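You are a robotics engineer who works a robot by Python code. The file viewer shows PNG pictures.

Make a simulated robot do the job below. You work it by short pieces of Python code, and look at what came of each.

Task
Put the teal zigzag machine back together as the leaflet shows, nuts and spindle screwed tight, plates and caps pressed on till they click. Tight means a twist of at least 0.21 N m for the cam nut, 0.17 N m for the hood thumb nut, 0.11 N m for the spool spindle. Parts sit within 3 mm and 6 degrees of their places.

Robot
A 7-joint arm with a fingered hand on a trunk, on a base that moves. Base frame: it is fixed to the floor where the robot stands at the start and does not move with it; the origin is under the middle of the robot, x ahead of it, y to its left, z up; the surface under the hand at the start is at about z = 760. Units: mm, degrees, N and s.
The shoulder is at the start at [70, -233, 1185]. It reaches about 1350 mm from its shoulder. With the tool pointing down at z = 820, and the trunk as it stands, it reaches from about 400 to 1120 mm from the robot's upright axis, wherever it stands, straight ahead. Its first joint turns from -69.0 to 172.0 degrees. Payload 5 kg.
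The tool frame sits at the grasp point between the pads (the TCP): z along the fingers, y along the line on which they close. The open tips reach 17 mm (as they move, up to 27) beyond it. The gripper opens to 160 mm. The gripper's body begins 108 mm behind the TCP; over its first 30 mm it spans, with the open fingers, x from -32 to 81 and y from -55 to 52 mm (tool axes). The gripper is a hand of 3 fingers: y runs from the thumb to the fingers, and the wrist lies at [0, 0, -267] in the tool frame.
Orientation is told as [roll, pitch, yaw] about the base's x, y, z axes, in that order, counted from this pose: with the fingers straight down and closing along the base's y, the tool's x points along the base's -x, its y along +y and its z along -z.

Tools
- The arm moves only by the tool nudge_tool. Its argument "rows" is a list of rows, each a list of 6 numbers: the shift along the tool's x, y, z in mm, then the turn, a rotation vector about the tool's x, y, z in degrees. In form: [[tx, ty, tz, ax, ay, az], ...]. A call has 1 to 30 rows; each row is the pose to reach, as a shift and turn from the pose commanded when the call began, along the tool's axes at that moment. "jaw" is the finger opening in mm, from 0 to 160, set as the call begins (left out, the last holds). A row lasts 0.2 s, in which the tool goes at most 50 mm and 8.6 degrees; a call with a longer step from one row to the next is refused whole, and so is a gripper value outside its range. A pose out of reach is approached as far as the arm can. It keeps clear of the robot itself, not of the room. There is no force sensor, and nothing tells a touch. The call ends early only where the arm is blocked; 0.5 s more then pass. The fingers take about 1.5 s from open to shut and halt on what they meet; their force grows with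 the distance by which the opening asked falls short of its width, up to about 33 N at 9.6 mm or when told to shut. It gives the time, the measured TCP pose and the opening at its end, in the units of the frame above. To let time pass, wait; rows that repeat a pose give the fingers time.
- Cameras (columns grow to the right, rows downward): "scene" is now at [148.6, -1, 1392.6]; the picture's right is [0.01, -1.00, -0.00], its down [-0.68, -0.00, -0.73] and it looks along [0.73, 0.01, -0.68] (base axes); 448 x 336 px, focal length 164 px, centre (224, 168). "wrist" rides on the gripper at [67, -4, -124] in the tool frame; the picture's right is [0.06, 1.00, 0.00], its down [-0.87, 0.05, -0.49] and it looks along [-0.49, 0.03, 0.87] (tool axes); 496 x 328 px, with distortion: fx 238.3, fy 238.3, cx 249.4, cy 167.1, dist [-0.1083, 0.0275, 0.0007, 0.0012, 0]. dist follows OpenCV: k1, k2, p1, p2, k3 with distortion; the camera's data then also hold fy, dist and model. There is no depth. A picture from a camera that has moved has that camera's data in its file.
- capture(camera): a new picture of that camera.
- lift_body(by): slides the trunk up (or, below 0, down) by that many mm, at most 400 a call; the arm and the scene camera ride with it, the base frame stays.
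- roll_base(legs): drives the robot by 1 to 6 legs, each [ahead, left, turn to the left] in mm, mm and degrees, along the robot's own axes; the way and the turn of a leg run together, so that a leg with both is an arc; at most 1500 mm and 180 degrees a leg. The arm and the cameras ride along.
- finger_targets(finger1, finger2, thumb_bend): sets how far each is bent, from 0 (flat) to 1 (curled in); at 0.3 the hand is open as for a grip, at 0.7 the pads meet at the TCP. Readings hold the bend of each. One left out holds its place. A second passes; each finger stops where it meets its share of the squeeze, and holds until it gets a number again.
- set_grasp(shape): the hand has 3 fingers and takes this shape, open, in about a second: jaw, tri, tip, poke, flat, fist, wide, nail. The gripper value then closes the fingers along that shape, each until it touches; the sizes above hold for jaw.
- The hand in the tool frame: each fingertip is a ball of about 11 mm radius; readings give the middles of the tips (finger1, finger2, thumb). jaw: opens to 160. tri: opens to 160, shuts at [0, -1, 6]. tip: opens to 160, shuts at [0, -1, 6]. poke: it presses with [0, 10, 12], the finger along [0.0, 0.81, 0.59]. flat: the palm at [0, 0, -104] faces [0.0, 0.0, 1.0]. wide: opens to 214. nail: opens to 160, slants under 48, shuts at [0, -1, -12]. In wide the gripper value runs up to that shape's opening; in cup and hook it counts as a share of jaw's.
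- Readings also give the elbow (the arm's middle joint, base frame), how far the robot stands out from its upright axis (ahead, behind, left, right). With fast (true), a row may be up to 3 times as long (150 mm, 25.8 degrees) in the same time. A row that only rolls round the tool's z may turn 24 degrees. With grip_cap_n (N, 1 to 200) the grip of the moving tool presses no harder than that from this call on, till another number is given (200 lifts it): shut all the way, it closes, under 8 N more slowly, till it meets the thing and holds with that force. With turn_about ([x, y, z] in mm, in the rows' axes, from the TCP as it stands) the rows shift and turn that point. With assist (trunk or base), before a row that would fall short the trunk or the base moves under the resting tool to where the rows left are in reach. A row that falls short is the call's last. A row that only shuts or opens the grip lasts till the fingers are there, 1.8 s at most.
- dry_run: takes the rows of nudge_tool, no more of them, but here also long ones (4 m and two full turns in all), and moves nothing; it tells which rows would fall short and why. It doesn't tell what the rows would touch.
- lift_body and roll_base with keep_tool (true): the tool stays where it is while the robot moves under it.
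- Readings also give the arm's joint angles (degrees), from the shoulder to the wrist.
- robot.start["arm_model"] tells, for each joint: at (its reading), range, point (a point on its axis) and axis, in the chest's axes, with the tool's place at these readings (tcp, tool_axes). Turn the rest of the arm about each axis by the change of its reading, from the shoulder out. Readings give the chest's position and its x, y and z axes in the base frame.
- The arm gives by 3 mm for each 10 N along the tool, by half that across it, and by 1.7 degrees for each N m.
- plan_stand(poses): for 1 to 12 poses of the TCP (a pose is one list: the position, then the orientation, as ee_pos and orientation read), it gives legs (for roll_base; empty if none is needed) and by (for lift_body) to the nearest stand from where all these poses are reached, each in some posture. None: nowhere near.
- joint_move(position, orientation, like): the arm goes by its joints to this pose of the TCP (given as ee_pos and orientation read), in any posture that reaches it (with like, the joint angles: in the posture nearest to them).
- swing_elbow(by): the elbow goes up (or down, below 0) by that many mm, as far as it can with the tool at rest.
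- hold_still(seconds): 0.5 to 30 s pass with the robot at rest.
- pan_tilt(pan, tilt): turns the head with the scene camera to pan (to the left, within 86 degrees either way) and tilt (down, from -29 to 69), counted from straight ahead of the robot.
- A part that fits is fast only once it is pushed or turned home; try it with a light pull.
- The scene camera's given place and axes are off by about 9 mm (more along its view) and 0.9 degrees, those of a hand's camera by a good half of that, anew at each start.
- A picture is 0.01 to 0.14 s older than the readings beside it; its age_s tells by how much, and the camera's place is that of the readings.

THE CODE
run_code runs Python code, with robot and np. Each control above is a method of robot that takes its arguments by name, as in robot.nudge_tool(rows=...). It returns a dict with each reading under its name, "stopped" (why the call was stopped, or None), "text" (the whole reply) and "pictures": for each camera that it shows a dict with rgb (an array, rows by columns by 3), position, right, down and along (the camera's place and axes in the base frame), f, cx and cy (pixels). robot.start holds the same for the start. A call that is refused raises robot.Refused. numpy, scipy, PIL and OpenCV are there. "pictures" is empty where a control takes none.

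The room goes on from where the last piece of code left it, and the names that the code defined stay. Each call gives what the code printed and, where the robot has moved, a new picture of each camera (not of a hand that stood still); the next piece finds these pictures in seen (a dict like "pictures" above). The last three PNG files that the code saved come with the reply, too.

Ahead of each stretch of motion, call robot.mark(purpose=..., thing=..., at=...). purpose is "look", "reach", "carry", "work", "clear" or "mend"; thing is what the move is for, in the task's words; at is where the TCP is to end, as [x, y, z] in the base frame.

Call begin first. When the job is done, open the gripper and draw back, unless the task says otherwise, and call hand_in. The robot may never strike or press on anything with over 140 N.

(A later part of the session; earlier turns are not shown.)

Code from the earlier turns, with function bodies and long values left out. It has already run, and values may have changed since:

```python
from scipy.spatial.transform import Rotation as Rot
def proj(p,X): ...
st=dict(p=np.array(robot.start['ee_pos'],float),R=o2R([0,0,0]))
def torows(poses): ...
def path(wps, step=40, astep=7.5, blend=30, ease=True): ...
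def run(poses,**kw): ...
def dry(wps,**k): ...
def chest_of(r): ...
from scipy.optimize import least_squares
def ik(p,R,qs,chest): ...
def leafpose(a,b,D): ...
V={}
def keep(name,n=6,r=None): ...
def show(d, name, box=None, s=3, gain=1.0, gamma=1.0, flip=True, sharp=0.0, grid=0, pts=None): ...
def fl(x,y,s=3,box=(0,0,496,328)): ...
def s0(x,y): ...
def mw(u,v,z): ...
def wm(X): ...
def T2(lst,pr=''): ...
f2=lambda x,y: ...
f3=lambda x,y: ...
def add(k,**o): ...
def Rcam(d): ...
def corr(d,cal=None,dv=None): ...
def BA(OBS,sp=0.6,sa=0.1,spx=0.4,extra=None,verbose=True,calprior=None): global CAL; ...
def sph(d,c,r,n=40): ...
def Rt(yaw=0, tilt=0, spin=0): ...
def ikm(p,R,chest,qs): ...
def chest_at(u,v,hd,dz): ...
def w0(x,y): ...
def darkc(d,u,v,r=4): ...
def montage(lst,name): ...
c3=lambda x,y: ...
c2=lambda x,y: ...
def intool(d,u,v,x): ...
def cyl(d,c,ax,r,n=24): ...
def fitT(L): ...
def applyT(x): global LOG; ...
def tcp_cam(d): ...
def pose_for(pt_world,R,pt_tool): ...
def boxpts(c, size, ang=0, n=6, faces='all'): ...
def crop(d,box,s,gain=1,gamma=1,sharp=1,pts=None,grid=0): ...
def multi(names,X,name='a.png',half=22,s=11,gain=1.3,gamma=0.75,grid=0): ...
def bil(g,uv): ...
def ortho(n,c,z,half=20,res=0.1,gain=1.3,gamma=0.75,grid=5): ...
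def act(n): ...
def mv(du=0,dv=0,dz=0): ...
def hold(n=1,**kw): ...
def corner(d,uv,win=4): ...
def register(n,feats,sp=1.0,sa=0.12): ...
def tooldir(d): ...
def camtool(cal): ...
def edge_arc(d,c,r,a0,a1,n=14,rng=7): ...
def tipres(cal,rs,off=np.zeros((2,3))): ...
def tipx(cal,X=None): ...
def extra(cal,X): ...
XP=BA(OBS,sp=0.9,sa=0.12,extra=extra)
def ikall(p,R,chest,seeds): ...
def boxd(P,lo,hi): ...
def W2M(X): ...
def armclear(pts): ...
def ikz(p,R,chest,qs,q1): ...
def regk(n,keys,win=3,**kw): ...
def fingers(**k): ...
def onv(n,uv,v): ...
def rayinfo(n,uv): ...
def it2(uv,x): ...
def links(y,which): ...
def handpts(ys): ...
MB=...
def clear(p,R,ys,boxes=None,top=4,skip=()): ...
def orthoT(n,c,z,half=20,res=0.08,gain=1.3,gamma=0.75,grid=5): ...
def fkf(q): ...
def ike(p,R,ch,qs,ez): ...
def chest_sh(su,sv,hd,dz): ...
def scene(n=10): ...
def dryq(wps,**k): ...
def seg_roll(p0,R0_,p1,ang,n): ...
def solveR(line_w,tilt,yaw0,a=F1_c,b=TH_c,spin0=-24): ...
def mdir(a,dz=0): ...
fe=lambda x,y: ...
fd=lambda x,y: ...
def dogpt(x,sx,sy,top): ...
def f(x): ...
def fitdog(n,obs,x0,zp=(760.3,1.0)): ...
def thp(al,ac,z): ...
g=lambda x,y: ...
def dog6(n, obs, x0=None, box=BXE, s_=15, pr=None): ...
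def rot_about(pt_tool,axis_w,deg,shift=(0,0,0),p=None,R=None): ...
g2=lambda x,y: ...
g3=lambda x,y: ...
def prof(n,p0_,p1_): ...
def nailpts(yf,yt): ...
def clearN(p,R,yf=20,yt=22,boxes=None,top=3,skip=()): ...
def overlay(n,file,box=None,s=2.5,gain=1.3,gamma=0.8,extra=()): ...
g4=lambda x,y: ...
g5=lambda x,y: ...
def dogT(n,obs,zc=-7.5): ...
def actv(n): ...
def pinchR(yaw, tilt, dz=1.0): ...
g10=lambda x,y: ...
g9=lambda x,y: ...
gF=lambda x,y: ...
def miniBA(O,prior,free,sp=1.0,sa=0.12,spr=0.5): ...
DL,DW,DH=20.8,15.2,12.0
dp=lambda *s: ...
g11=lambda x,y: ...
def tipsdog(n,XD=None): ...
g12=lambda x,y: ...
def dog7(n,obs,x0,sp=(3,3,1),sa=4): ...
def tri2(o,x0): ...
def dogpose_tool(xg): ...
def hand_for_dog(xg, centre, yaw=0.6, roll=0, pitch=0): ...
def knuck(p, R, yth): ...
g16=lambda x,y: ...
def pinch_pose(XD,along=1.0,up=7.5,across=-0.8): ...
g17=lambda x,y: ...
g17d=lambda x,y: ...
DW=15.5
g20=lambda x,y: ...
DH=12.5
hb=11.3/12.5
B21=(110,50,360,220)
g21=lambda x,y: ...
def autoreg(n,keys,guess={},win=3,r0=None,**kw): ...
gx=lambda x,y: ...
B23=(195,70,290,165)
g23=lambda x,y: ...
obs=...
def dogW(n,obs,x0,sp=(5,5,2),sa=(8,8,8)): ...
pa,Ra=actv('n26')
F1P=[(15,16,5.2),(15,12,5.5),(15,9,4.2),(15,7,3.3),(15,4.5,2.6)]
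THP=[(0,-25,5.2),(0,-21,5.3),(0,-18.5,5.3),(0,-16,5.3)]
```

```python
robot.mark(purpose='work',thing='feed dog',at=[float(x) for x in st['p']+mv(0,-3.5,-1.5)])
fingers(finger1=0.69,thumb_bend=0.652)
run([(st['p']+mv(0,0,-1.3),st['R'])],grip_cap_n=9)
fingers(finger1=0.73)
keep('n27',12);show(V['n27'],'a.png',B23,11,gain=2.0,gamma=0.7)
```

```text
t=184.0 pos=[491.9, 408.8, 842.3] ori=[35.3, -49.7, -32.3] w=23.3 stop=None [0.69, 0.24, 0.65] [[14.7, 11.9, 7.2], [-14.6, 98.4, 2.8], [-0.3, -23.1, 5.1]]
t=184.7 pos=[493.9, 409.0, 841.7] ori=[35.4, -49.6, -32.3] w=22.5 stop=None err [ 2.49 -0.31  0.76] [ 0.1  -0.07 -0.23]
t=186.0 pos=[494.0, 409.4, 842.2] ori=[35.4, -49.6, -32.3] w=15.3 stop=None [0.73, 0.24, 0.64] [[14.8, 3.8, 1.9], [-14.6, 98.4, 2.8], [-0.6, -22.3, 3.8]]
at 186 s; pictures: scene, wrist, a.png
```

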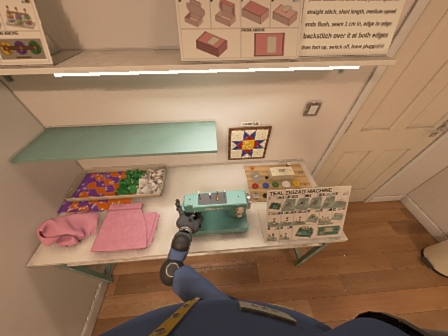

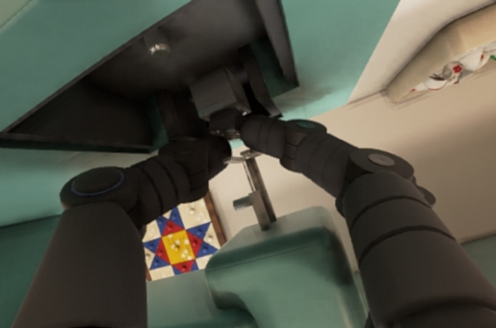

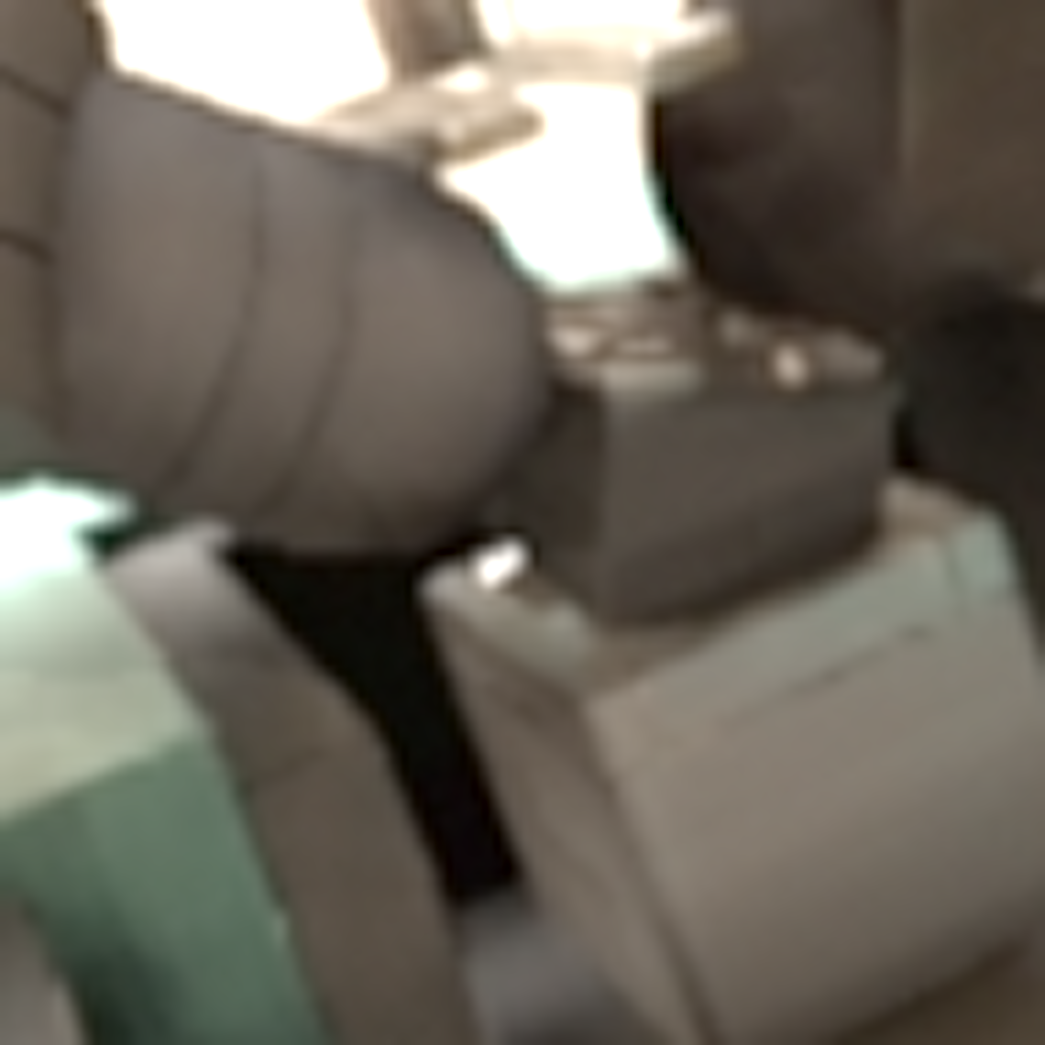

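```python
register('n27',[(XP['tFL'],g23(585,712)),(XP['tFR'],g23(997,515)),(XP['tBL'],g23(417,582)),(XP['nBL'],g23(78,540))],sp=1.5)
obs=[((1,-1,0),g23(608,630)),((1,-1,hb),g23(605,388)),((1,1,hb),g23(897,378)),((1,1,0.25),g23(885,545)),((-0.93,0.36,1),g23(655,288))]
xw=dogW('n27',obs,np.array([-99,5,812,3,-12,5.]))
pa,Ra=actv('n27');print([wm(pa+Ra@t).round(1) for t in V['n27']['tips'][[0,2]]])
def dogedges(n,x):
    L=mv(np.sin(np.radians(x[3])),-np.cos(np.radians(x[3])),0);W=np.cross([0,0,1],L);o,R=mw(*x[:3]),np.c_[L,W,[0,0,1]]@Rot.from_euler('xy',x[4:6],degrees=True).as_matrix()
    return [proj(corr(V[n]),o+R@np.array([a*DL/2,b*DW/2,t*DH]))[0] for a in(-1,1) for b in(-1,1) for t in np.linspace(0,hb,8)]
show(V['n27'],'a.png',(198,92,262,150),17,gain=2.6,gamma=0.7,sharp=0.6,pts=dogedges('n27',xw))
```

```text
n27 dv [-0.39 -0.68  0.74  0.03 -0.   -0.01] res [ 0.   0.5 -0.1 -0.4 -0.3 -0.5  0.3  0.4]
n27 base centre,yaw,roll,pitch [-99.98   4.11 812.94   0.82 -20.31   5.04] +- [0.48 1.37 0.41 0.77 0.72 0.85] res [ 1.7  1.2 -0.6 -1.5 -0.1 -0.4 -1.4  1.1  0.4 -0.5]
[array([-107.1,   -6.6,  814.7]), array([-92.6,  -5.9, 809.3]), array([-107.4,   14.1,  816.5]), array([-92.9,  14.8, 811.2])]
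[array([-111.8,    2.5,  829.9]), array([-81.4,   3.3, 830.8])]
at 186 s; pictures: a.png
```

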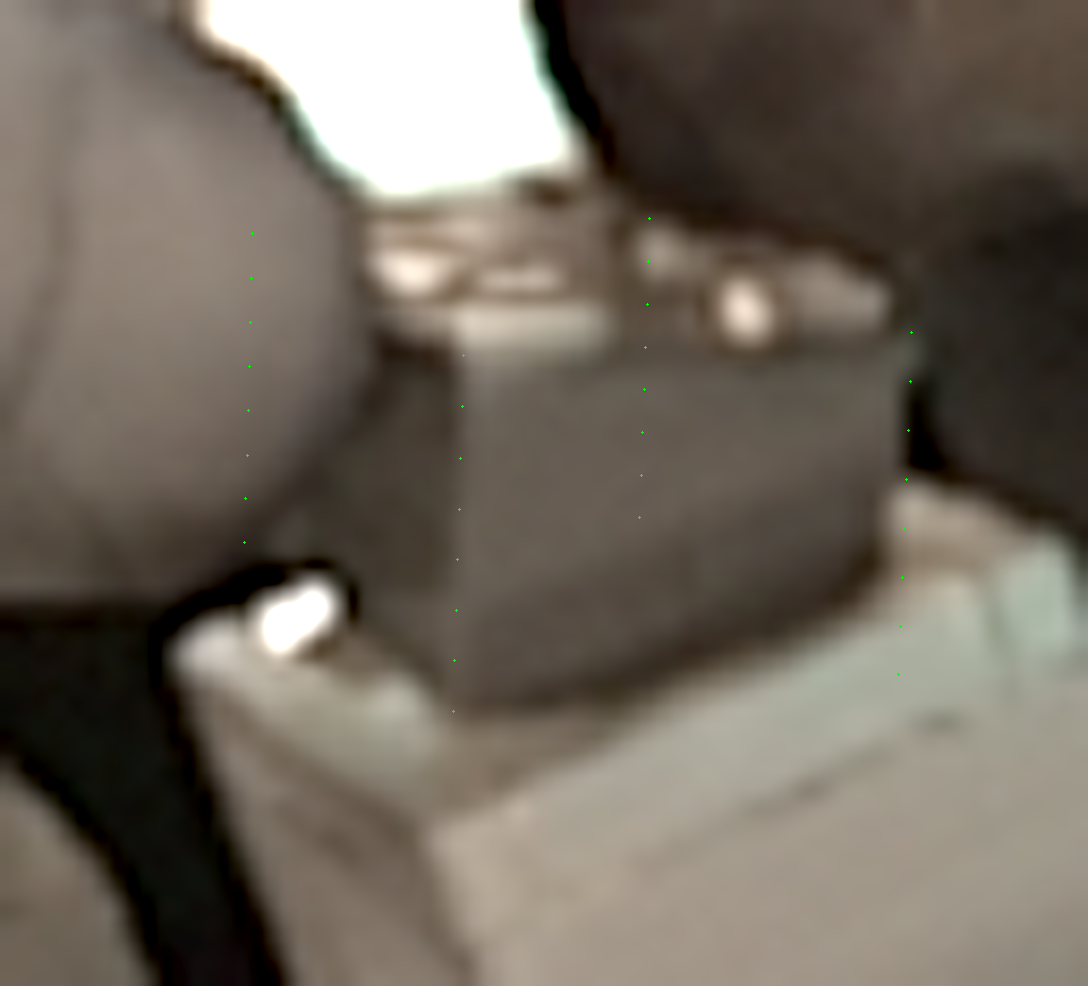

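```python
fingers(finger1=0.69)
keep('n28',12);show(V['n28'],'a.png',(198,88,262,146),17,gain=2.6,gamma=0.7,sharp=0.6)
```

```text
t=187.3 pos=[494.0, 409.0, 841.5] ori=[35.4, -49.6, -32.3] w=20.7 stop=None [0.7, 0.24, 0.64] [[14.8, 11.4, 5.5], [-14.6, 98.4, 2.8], [-0.6, -22.3, 3.8]]
at 187 s; pictures: scene, wrist, a.png
```

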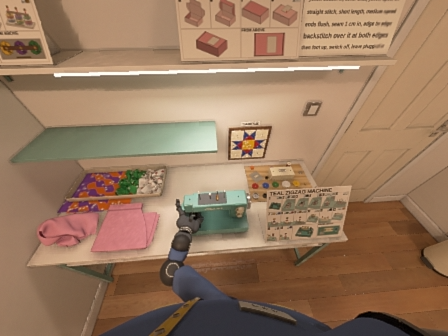

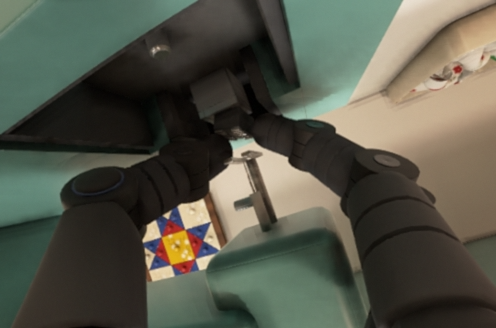

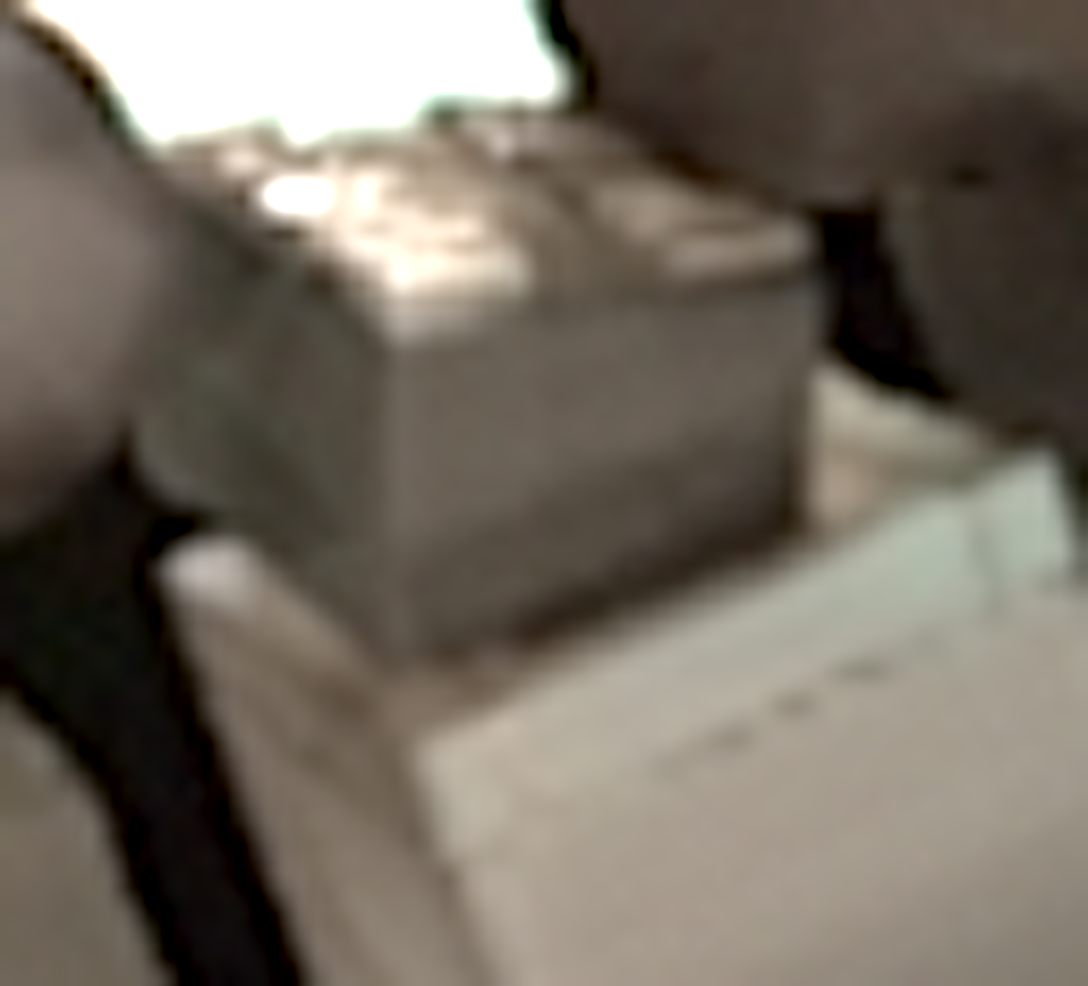

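```python
B28=(198,88,262,146);g28=lambda x,y:np.array(fl(x,y,17,B28))
register('n28',[(XP['tFL'],g28(420,752)),(XP['tFR'],g28(1050,455)),(XP['tBL'],g28(155,565))],sp=1.2)
obs=[((1,-1,0),g28(392,672)),((1,-1,hb),g28(388,345)),((1,1,hb),g28(822,285)),((1,1,0.2),g28(808,540)),((-1,-1,0),g28(135,460)),((-0.93,0.36,1),g28(428,102))]
xw=dogW('n28',obs,np.array([-100,5,812,3,-12,5.]))
pa,Ra=actv('n28');print([wm(pa+Ra@t).round(1) for t in V['n28']['tips'][[0,2]]])
show(V['n28'],'a.png',B28,17,gain=2.6,gamma=0.7,sharp=0.6,pts=dogedges('n28',xw))
```

```text
n28 dv [ 0.12 -2.23 -0.26 -0.    0.02 -0.05] res [ 0.4  0.3 -0.1 -0.2 -0.4 -0.1]
n28 base centre,yaw,roll,pitch [-102.14    6.99  812.79    3.7   -17.31   12.08] +- [0.34 1.19 0.35 0.61 0.67 0.65] res [ 1.1 -1.  -0.8  0.6 -0.   0.  -0.2  0.3 -1.1  0.4  0.9 -0.4]
[array([-108.8,   -4.1,  812.9]), array([-94.1,  -2.2, 808.4]), array([-110.1,   16.2,  817.2]), array([-95.4,  18.1, 812.7])]
[array([-118.1,    7.5,  830.1]), array([-81.3,   3.1, 830. ])]
at 187 s; pictures: a.png
```

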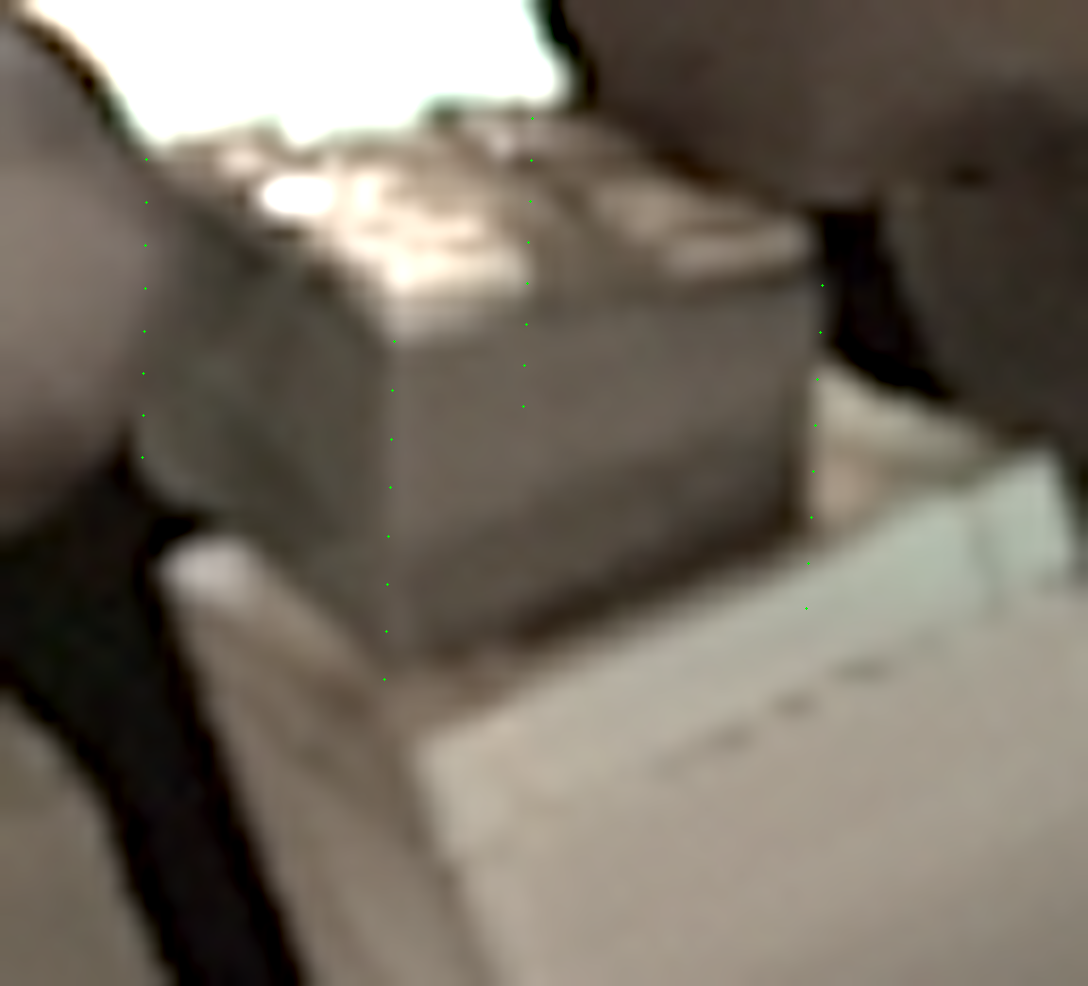

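```python
pa,Ra=actv('n28');off=st['p']-pa;print(off)
MB['ledB']=((-127,20.2,760),(-71,26,819.6))
F1=np.array([15,16.0,5.3])
MBd=dict(MB)
for roll in(8,12,16):
  for dt in(0,4):
    Rp=Rot.from_rotvec(mv(0,-1,0)*roll,degrees=True).as_matrix()@Rot.from_rotvec(mv(1,0,0)*dt,degrees=True).as_matrix()@st['R']
    for yt in(-38,):
        for pt in((-119,22,831.7),(-112.5,16,830)):
            p,_=pose_for(mw(*pt),Rp,F1)
            print(roll,dt,yt,np.degrees(np.arccos(-Rp[2,2])).round(),wm(p+Rp@np.array([0,yt,6.5])).round(),clear(p,Rp,(16,98,yt),top=7),knuck(p,Rp,yt)[0])
```

```text
[-1.88  1.2   0.96]
8 0 -38 59.0 [-64.  14. 830.] [(-3.3, 'bedNR', 'th0'), (-0.9, 'bedR', 'th0'), (0.0, 'bedB', 'f10'), (1.4, 'ledNR', 'th0'), (1.8, 'ledB', 'f10'), (2.0, 'ledNL', 'f10'), (2.4, 'foot', 'f10')] [-59.8 -11.5 826.6]
8 0 -38 59.0 [-57.   8. 828.] [(-5.0, 'bedNR', 'th0'), (-5.0, 'bedR', 'th0'), (-1.4, 'foot', 'f10'), (0.8, 'ledB', 'f10'), (1.9, 'head', 'f22'), (2.1, 'bedB', 'f10'), (3.0, 'ledNL', 'f10')] [-53.3 -17.5 824.9]
8 4 -38 63.0 [-63.  15. 829.] [(-3.9, 'bedNR', 'th0'), (-1.4, 'bedR', 'th0'), (0.0, 'bedB', 'f10'), (1.0, 'ledNR', 'th0'), (1.8, 'ledB', 'f10'), (2.0, 'ledNL', 'f10'), (2.4, 'foot', 'f10')] [-58.  -11.8 824.3]
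8 4 -38 63.0 [-57.   9. 828.] [(-5.6, 'bedNR', 'th0'), (-5.6, 'bedR', 'th0'), (-1.4, 'foot', 'f10'), (0.8, 'ledB', 'f10'), (2.1, 'bedB', 'f10'), (3.1, 'ledNL', 'f10'), (4.4, 'needle', 'f10')] [-51.5 -17.8 822.6]
12 0 -38 60.0 [-64.  14. 834.] [(0.0, 'bedB', 'f10'), (0.6, 'bedNR', 'th0'), (1.8, 'ledB', 'f10'), (2.0, 'ledNL', 'f10'), (2.4, 'bedR', 'th0'), (2.4, 'foot', 'f10'), (2.6, 'bedNL', 'f10')] [-59.6 -11.5 830.8]
12 0 -38 60.0 [-57.   8. 832.] [(-1.4, 'foot', 'f10'), (-1.1, 'bedNR', 'th0'), (-1.1, 'bedR', 'th0'), (0.8, 'ledB', 'f10'), (2.1, 'bedB', 'f10'), (3.1, 'ledNL', 'f10'), (4.4, 'bedNL', 'f10')] [-53.1 -17.5 829.1]
12 4 -38 63.0 [-63.  15. 833.] [(0.0, 'bedB', 'f10'), (-0.0, 'bedNR', 'th0'), (1.8, 'bedR', 'th0'), (1.8, 'ledB', 'f10'), (2.0, 'ledNL', 'f10'), (2.4, 'foot', 'f10'), (2.5, 'bedNL', 'f10')] [-59.1 -10.5 828.5]
12 4 -38 63.0 [-57.   9. 832.] [(-1.7, 'bedNR', 'th0'), (-1.7, 'bedR', 'th0'), (-1.4, 'foot', 'f10'), (0.8, 'ledB', 'f10'), (2.1, 'bedB', 'f10'), (3.1, 'ledNL', 'f10'), (4.2, 'bedNL', 'f10')] [-52.6 -16.5 826.8]
16 0 -38 60.0 [-64.  14. 838.] [(0.0, 'bedB', 'f10'), (1.8, 'ledB', 'f10'), (2.0, 'ledNL', 'f10'), (2.3, 'bedNL', 'f10'), (2.4, 'foot', 'f10'), (4.4, 'bedNR', 'th0'), (6.0, 'bedR', 'th0')] [-61.3 -10.4 834.8]
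16 0 -38 60.0 [-57.   8. 836.] [(-1.4, 'foot', 'f10'), (0.8, 'ledB', 'f10'), (2.1, 'bedB', 'f10'), (2.7, 'bedNR', 'th0'), (2.7, 'bedR', 'th0'), (2.9, 'ledNL', 'f10'), (3.8, 'bedNL', 'f10')] [-54.8 -16.4 833.1]
16 4 -38 64.0 [-64.  15. 837.] [(0.0, 'bedB', 'f10'), (1.8, 'ledB', 'f10'), (2.0, 'ledNL', 'f10'), (2.2, 'bedF', 'cam'), (2.3, 'bedL', 'cam'), (2.3, 'bedNL', 'f10'), (2.4, 'foot', 'f10')] [-60.7  -9.5 832.7]
16 4 -38 64.0 [-57.   9. 836.] [(-1.4, 'foot', 'f10'), (0.8, 'ledB', 'f10'), (2.1, 'bedB', 'f10'), (2.1, 'bedNR', 'th0'), (2.2, 'bedR', 'th0'), (2.8, 'ledNL', 'f10'), (3.7, 'bedNL', 'f10')] [-54.2 -15.5 831. ]
at 187 s; pictures: none, as the robot has not moved
```

```python
Rp=Rot.from_rotvec(mv(0,-1,0)*16,degrees=True).as_matrix()@st['R']
def f1pose(u,v,z,R=None): 
    p,R=pose_for(mw(u,v,z),Rp if R is None else R,F1);return p+off,R
robot.mark(purpose='mend',thing='feed dog',at=[float(x) for x in f1pose(-113,16,830)[0]])
p0=st['p'].copy();R_=st['R']
w=[(p0+mv(0,-26,0.8),R_),f1pose(-122,-30,840)]
ps=path(w,step=8,astep=4,blend=3)
for p,R in ps: print(wm(p-off+R@F1).round(1),clear(p-off,R,(11.4,98,-22),top=3))
print(robot.dry_run(rows=torows(ps+[f1pose(-121,-5,832),f1pose(-120,21,832),f1pose(-112,16,829.5)]))['text'])
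```

```text
[-122.3    4.5  831.8] [(-1.1, 'ledNR', 'th0'), (-0.2, 'foot', 'th0'), (0.7, 'ledNL', 'f10')]
[-122.3   -2.7  832.1] [(-0.9, 'ledNR', 'th0'), (-0.4, 'foot', 'th0'), (0.9, 'ledNL', 'f10')]
[-122.3   -9.8  832.3] [(-0.7, 'ledNR', 'th0'), (1.0, 'foot', 'th0'), (1.1, 'ledNL', 'f10')]
[-122.3  -16.7  832.7] [(-0.2, 'ledNR', 'th0'), (1.5, 'ledNL', 'f10'), (1.8, 'bedNR', 'th0')]
[-122.4  -20.1  834. ] [(3.1, 'ledNL', 'f10'), (3.8, 'ledNR', 'th0'), (3.9, 'bedNL', 'f10')]
[-122.4  -22.9  835.6] [(5.4, 'ledNL', 'f10'), (5.9, 'bedNL', 'f10'), (8.6, 'ledNR', 'th0')]
[-122.3  -25.7  837.3] [(8.1, 'ledNL', 'f10'), (8.3, 'bedNL', 'f10'), (11.0, 'foot', 'f10')]
[-122.1  -28.5  839. ] [(11.0, 'ledNL', 'f10'), (11.1, 'bedNL', 'f10'), (13.3, 'foot', 'f10')]
[-122.  -30.  840.] [(12.7, 'bedNL', 'f10'), (12.7, 'ledNL', 'f10'), (14.7, 'foot', 'f10')]
every row is in reach
fingertips at the last pose, as now bent (base frame): [[501.0, 416.0, 829.0], [516.0, 500.0, 867.0], [505.0, 381.0, 839.0]]
at 187 s; pictures: scene, wrist
```

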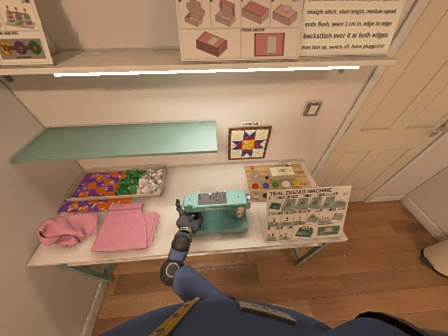

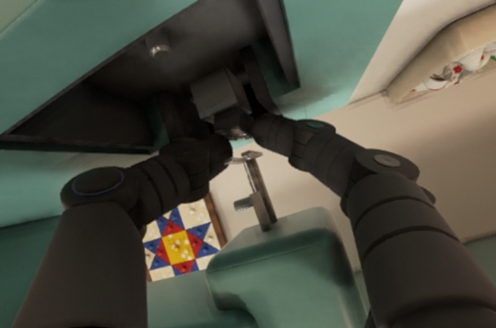

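```python
run(ps,grip_cap_n=30)
fingers(finger1=0.675,thumb_bend=0.56)
keep('n29',16);B29=(195,55,275,125);show(V['n29'],'a.png',B29,14,gain=2.4,gamma=0.7,sharp=0.6);overlay('n29','b.png',(110,20,360,190),5,gain=1.9,gamma=0.7)
```

```text
t=190.0 pos=[455.0, 402.0, 854.5] ori=[13.2, -59.5, -13.8] w=22.1 stop=None err [ 1.52 -0.52 -0.14] [-0.02 -0.07  0.06]
t=190.9 pos=[455.3, 402.0, 854.6] ori=[13.2, -59.5, -13.8] w=43.9 stop=None [0.67, 0.24, 0.56] [[15.8, 17.2, 6.1], [-14.6, 98.4, 2.8], [0.0, -39.6, 5.4]]
at 191 s; pictures: scene, wrist, a.png, b.png
```

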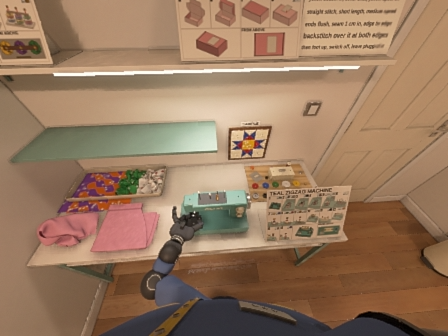

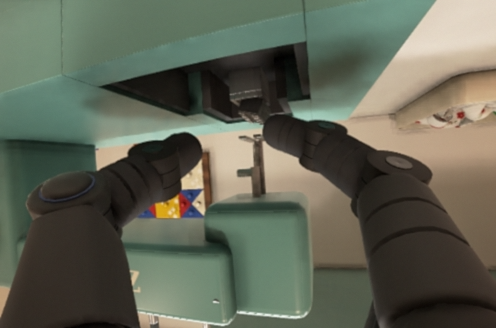

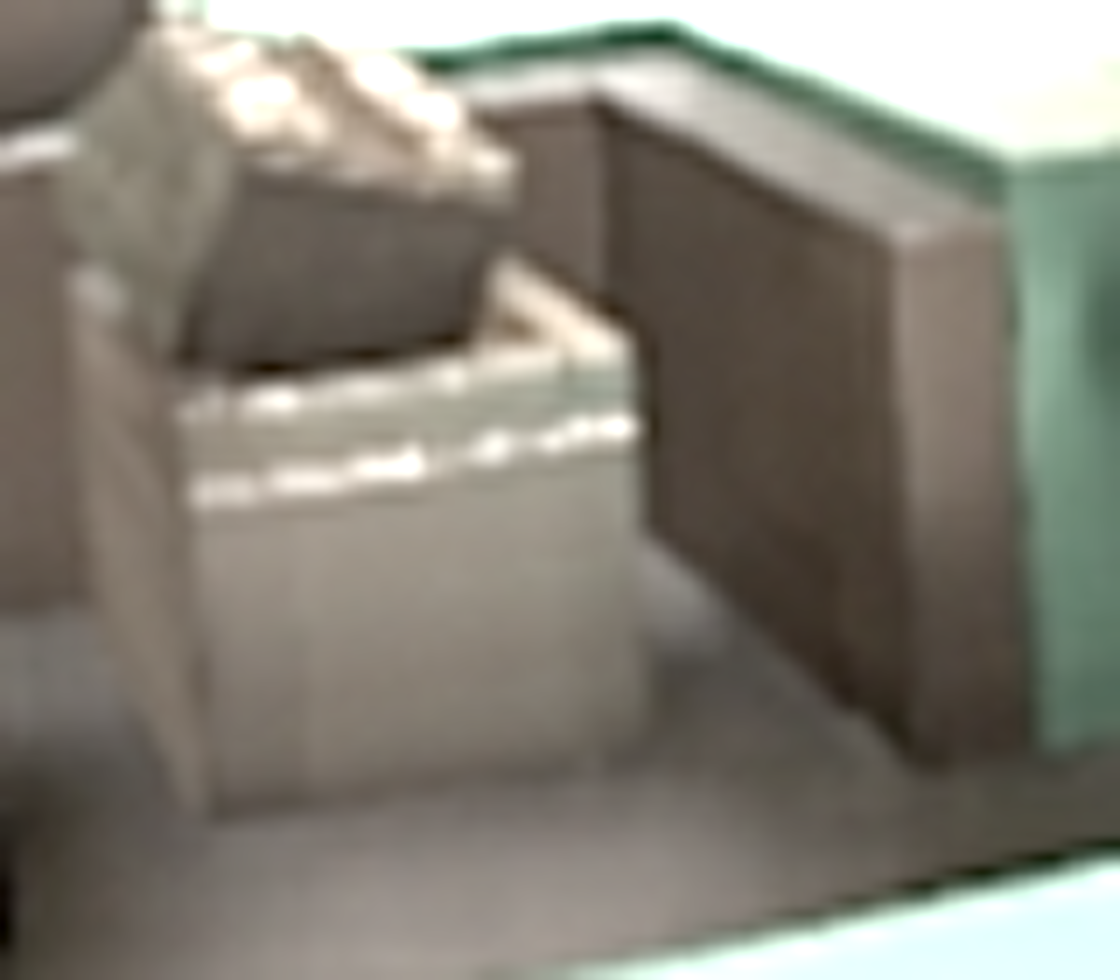

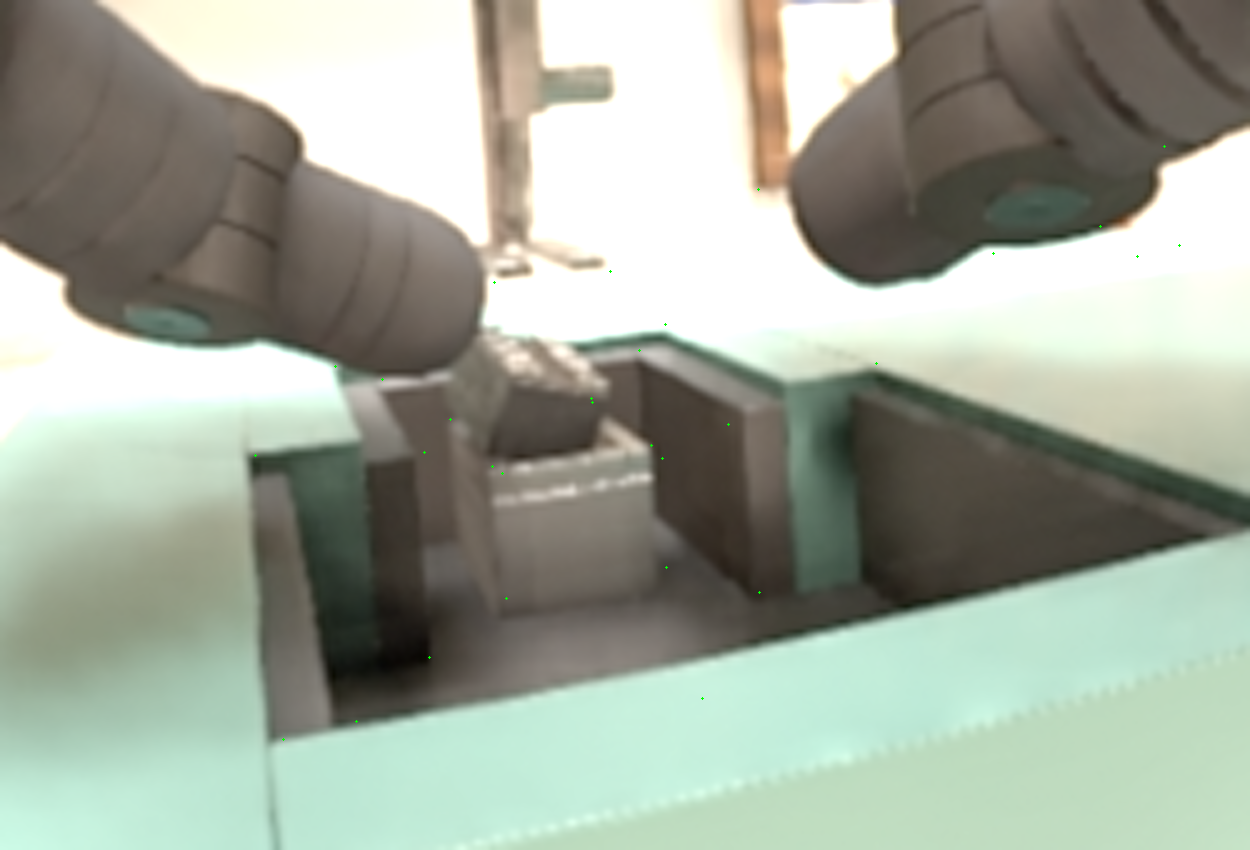

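```python
g29=lambda x,y:np.array(fl(x,y,14,B29));B29b=(110,20,360,190);g29b=lambda x,y:np.array(fl(x,y,5,B29b))
register('n29',[(XP['tFL'],g29(182,405)),(XP['tFR'],g29(632,345)),(XP['tBL'],g29(68,272)),(XP['nBR'],g29(668,18)),(XP['wBL'],g29b(246,457)),(XP['wBR'],g29b(875,370)),(XP['wFL'],g29b(270,745)),(XP['lFRb'],g29(918,768)),(XP['lFLb'],g29b(428,660))],sp=1.2)
obs29=[((1,-1,hb),g29(238,165)),((1,1,hb),g29(518,200)),((1,-1,0.1),g29(180,350)),((1,1,0.35),g29(478,335)),((-1,-1,0),g29(52,185)),((-0.97,-1,1),g29(158,22)),((-0.93,1,1),g29(385,55))]
xw=dogW('n29',obs29,np.array([-102,7,812.8,3,-17,12.]),sp=(2,1.2,1))
def dogP(x,s):
    L=mv(np.sin(np.radians(x[3])),-np.cos(np.radians(x[3])),0);W=np.cross([0,0,1],L);o,R=mw(*x[:3]),np.c_[L,W,[0,0,1]]@Rot.from_euler('xy',x[4:6],degrees=True).as_matrix();return wm(o+R@np.array([s[0]*DL/2,s[1]*DW/2,s[2]*DH]))
print(dogP(xw,(-1,-1,hb)),dogP(xw,(1,-1,hb)))
pa,Ra=actv('n29');off=st['p']-pa;print(off)
```

```text
n29 dv [ 0.5  -0.77  0.05 -0.1  -0.1   0.14] res [ 0.3 -0.1  0.5 -0.3  0.3 -0.  -0.1  0.7 -0.8 -0.2  0.1  0.5 -0.2 -0.1 -0.8  0.4  0.6 -0.2]
n29 base centre,yaw,roll,pitch [-102.25    7.84  812.14    4.21  -19.     11.32] +- [0.27 0.99 0.26 0.69 0.76 0.71] res [-0.9  0.8  0.3 -2.3 -0.3  0.7  0.7 -0.3 -2.8 -3.4  3.8  4.4 -0.7  0.4]
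[array([-108.8,   -3.4,  812.6]), array([-94.2,  -1.3, 807.6]), array([-110.3,   17. ,  816.7]), array([-95.7,  19. , 811.7])]
[-106.44   15.16  827.13] [-104.95   -5.18  823.05]
[-1.49  1.5   0.  ]
at 191 s; pictures: none, as the robot has not moved
```

```python
w=[f1pose(-122,-12,833.5),f1pose(-121.5,16,832.5),f1pose(-119,22,832)]
ps=path(w,step=10,blend=3)
for p,R in ps: print(wm(p-off+R@F1).round(1),clear(p-off,R,(16,98,-39),top=3))
run(ps)
keep('n30',16);B30=(190,75,300,165);show(V['n30'],'a.png',B30,11,gain=2.4,gamma=0.7,sharp=0.6);overlay('n30','b.png',(60,20,360,190),4,gain=1.9,gamma=0.7);print(st['r']['fingertips'])
```

```text
[-121.9  -25.9  839.1] [(8.6, 'bedNL', 'f10'), (10.0, 'ledNL', 'f10'), (12.1, 'foot', 'f10')]
[-121.9  -17.6  835.8] [(4.7, 'bedNL', 'f10'), (6.0, 'ledNL', 'f10'), (6.7, 'foot', 'f10')]
[-121.9   -9.2  833.4] [(2.5, 'bedNL', 'f10'), (3.6, 'ledNL', 'f10'), (4.6, 'foot', 'f10')]
[-121.8   -0.2  833.1] [(2.3, 'bedNL', 'f10'), (3.3, 'ledNL', 'f10'), (4.5, 'foot', 'f10')]
[-121.6    8.7  832.8] [(2.1, 'bedNL', 'f10'), (2.9, 'ledNL', 'f10'), (4.4, 'foot', 'f10')]
[-120.8   17.5  832.4] [(2.1, 'bedNL', 'f10'), (2.6, 'ledNL', 'f10'), (2.7, 'ledB', 'f10')]
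[-119.   22.  832.] [(0.3, 'bedB', 'f10'), (2.1, 'ledB', 'f10'), (2.3, 'foot', 'f10')]
t=192.8 pos=[503.5, 412.3, 847.0] ori=[13.1, -59.5, -13.7] w=42.1 stop=None err [-1.51 -0.46  1.32] [-0.07 -0.06  0.08]
[[14.8, 14.6, 5.7], [-14.6, 98.4, 2.8], [0.0, -39.6, 5.4]]
at 193 s; pictures: scene, wrist, a.png, b.png
```

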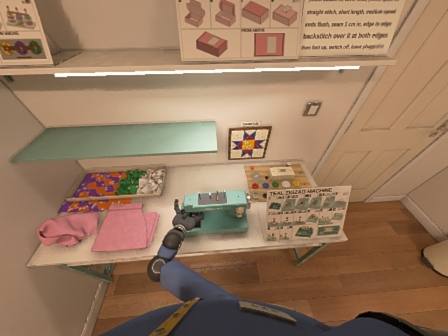

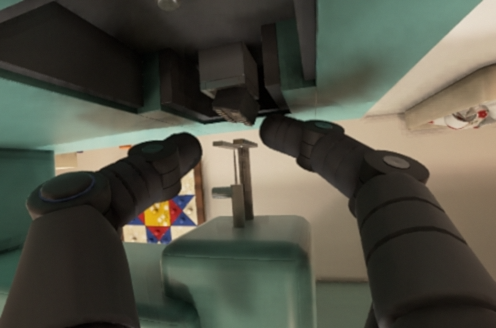

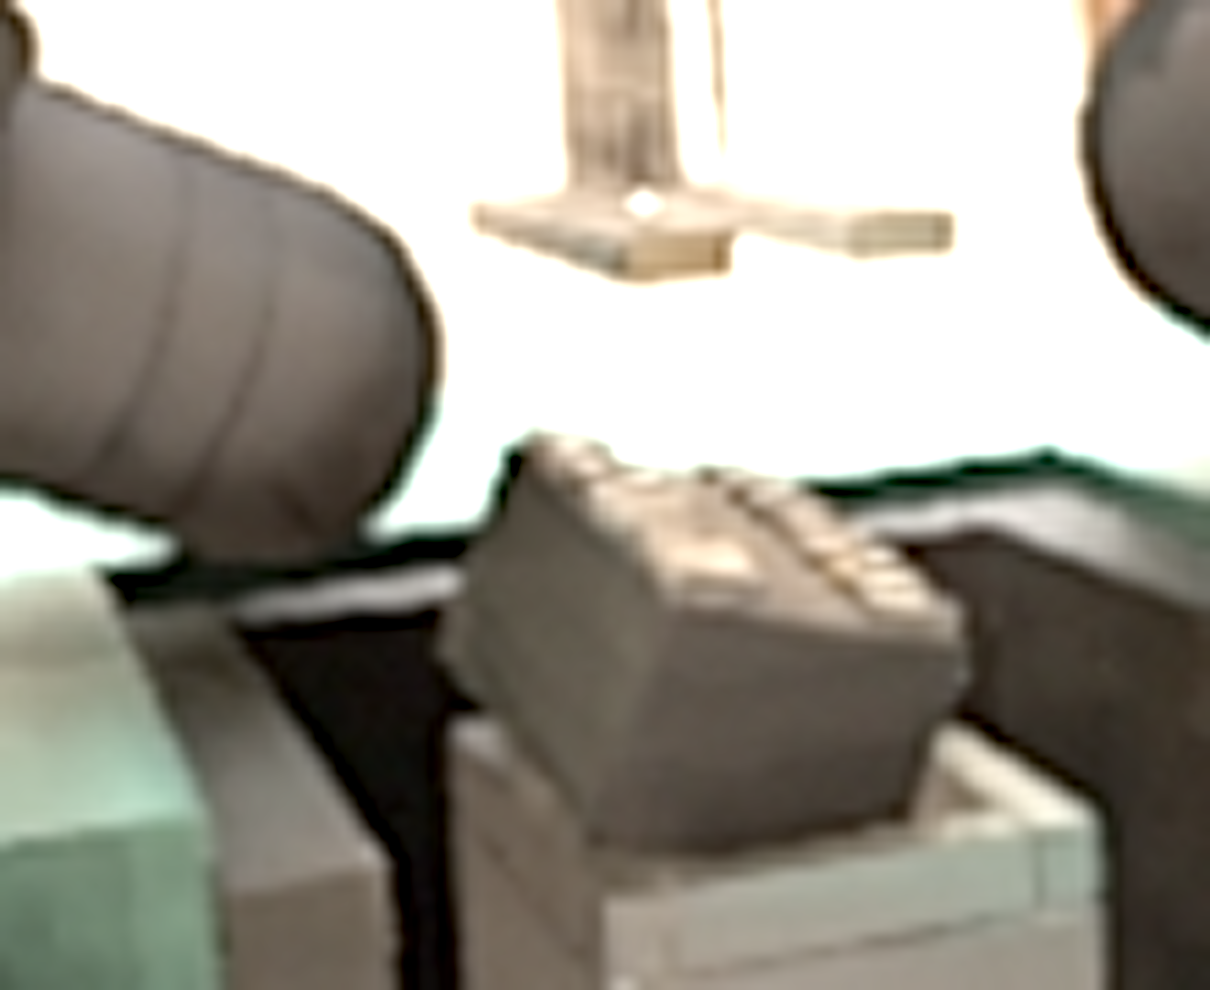

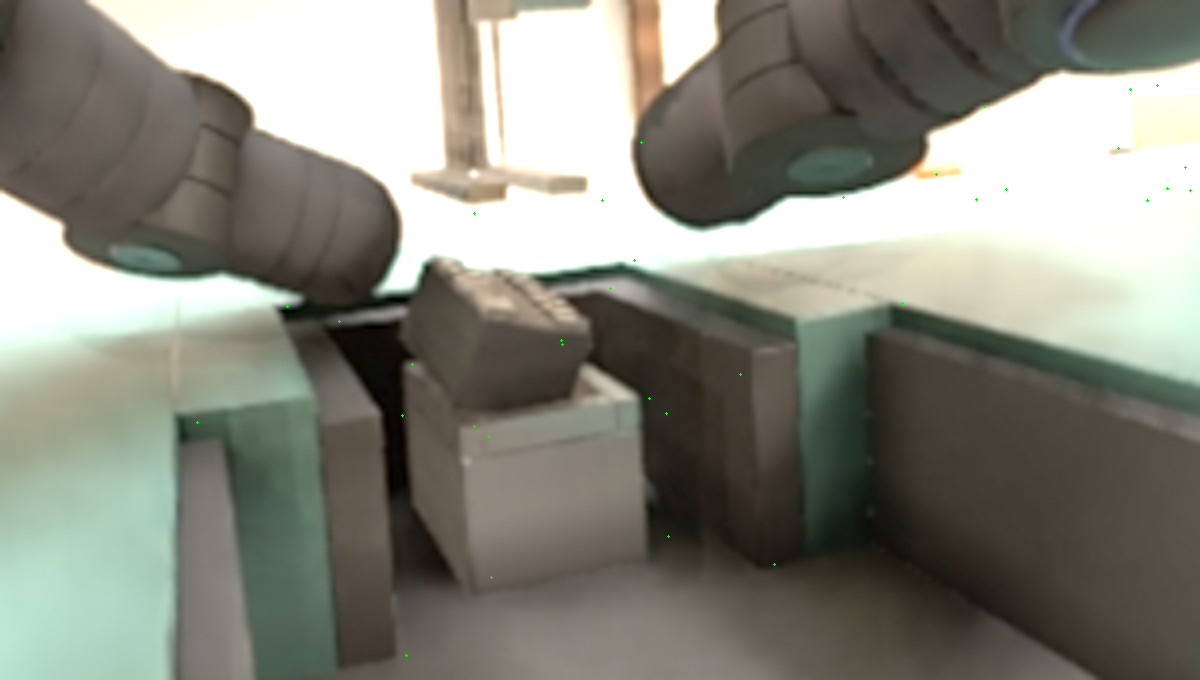

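```python
g30=lambda x,y:np.array(fl(x,y,11,B30));B30b=(60,20,360,190);g30b=lambda x,y:np.array(fl(x,y,4,B30b))
register('n30',[(XP['tFL'],g30(605,897)),(XP['tFR'],g30(1097,820)),(XP['tBL'],g30(447,718)),(XP['nBR'],g30(1050,452)),(XP['nBL'],g30(100,568)),(XP['wBL'],g30b(174,413)),(XP['wBR'],g30b(890,304)),(XP['lFRb'],g30b(762,567)),(XP['lFLb'],g30b(395,658))],sp=1.5)
obs30=[((1,-1,hb),g30(672,612)),((1,1,hb),g30(975,655)),((1,-1,0),g30(588,840)),((1,1,0.35),g30(915,805)),((-1,-1,0),g30(432,655)),((-1,-1,hb),g30(512,450)),((-0.93,1,1),g30(790,478))]
xw=dogW('n30',obs30,np.array([-102,7.3,812.6,3,-17,12.]),sp=(2,1.2,1))
print(dogP(xw,(-1,-1,hb)))
pa,Ra=actv('n30');print(st['p']-pa,[wm(pa+Ra@t).round(1) for t in list(V['n30']['tips'])+[F1]],clear(pa,Ra,(15,98,-39),top=6))
```

```text
n30 dv [ 0.48 -1.56 -0.37 -0.08 -0.06 -0.01] res [-0.  -0.2  0.4 -0.1  0.3 -0.7 -0.7  0.9  0.2  0.  -1.4 -2.1 -0.3  0.1 -0.1  0.4  1.1  0.4]
n30 base centre,yaw,roll,pitch [-102.99    5.24  813.07    5.31  -18.95   11.2 ] +- [0.24 0.72 0.21 0.5  0.55 0.52] res [-0.   1.   2.  -1.4 -0.8 -1.4 -0.5  1.1 -2.3  0.7  0.5  1.1  1.1 -1.2]
[array([-109.3,   -6.1,  813.5]), array([-94.8,  -3.8, 808.6]), array([-111.2,   14.2,  817.6]), array([-96.7,  16.6, 812.6])]
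[-107.34   12.51  828.05]
[ 0.87  1.3  -0.54] [array([-118.3,   19.8,  832.3]), array([-191.6,   54.4,  868.5]), array([-63.2,  10.7, 839.1]), array([-119.7,   19.7,  832.5])] [(1.7, 'bedB', 'f10'), (1.9, 'foot', 'f10'), (2.5, 'ledB', 'f10'), (2.7, 'ledNL', 'f10'), (3.0, 'bedNL', 'f10'), (5.2, 'bedNR', 'th0')]
at 193 s; pictures: none, as the robot has not moved
```

```python
obs28=obs
def f(x):
    r=[]
    for n,o in(('n28',obs28),('n29',obs29[:5]),('n30',obs30)):
        c=corr(V[n]);r+=[(proj(c,mw(*dogP(x[:6],(s[0]*x[6],s[1]*x[7],s[2]*x[8]))))[0]-uv)/0.45 for s,uv in o]
    return np.r_[np.ravel(r),(x[6:]-1)/0.02]
s=least_squares(f,np.r_[xw,1,1,1],loss='soft_l1');print(s.x,np.sqrt(np.diag(np.linalg.inv(s.jac.T@s.jac))))
xw=s.x[:6];print([dogP(xw,(a,b,0)).round(1) for a in(1,-1) for b in(-1,1)],dogP(xw,(-1,-1,hb)))
```

```text
[-102.65    5.84  813.04    4.69  -17.92   12.12    0.99    1.01    1.  ] [0.45 1.61 0.49 0.71 0.59 0.77 0.02 0.01 0.02]
[array([-109.1,   -5.4,  813.2]), array([-94.5,  -3.2, 808.5]), array([-110.8,   14.9,  817.6]), array([-96.2,  17.1, 812.9])] [-107.14   12.91  828.07]
at 193 s; pictures: none, as the robot has not moved
```

```python
off=np.array([-1.4,1.3,0.0]);F1=np.array([15,15.5,5.5])
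robot.mark(purpose='work',thing='feed dog',at=[float(x) for x in f1pose(-112,15.6,829)[0]-off])
run([f1pose(*p) for p in((-117.5,19,831.3),(-115.8,18.1,830.4),(-114.3,17.2,829.8),(-113,16.4,829.3),(-112,15.7,829))])
keep('n31',16);show(V['n31'],'a.png',B30,11,gain=2.4,gamma=0.7,sharp=0.6);print(st['r']['fingertips'])
```

```text
t=194.3 pos=[500.9, 406.6, 845.9] ori=[13.9, -59.4, -14.3] w=42.6 stop=None err [0.34 1.89 3.06] [ 0.35 -0.06  0.16]
[[14.7, 15.7, 7.9], [-14.6, 98.4, 2.8], [0.0, -39.6, 5.4]]
at 194 s; pictures: scene, wrist, a.png
```

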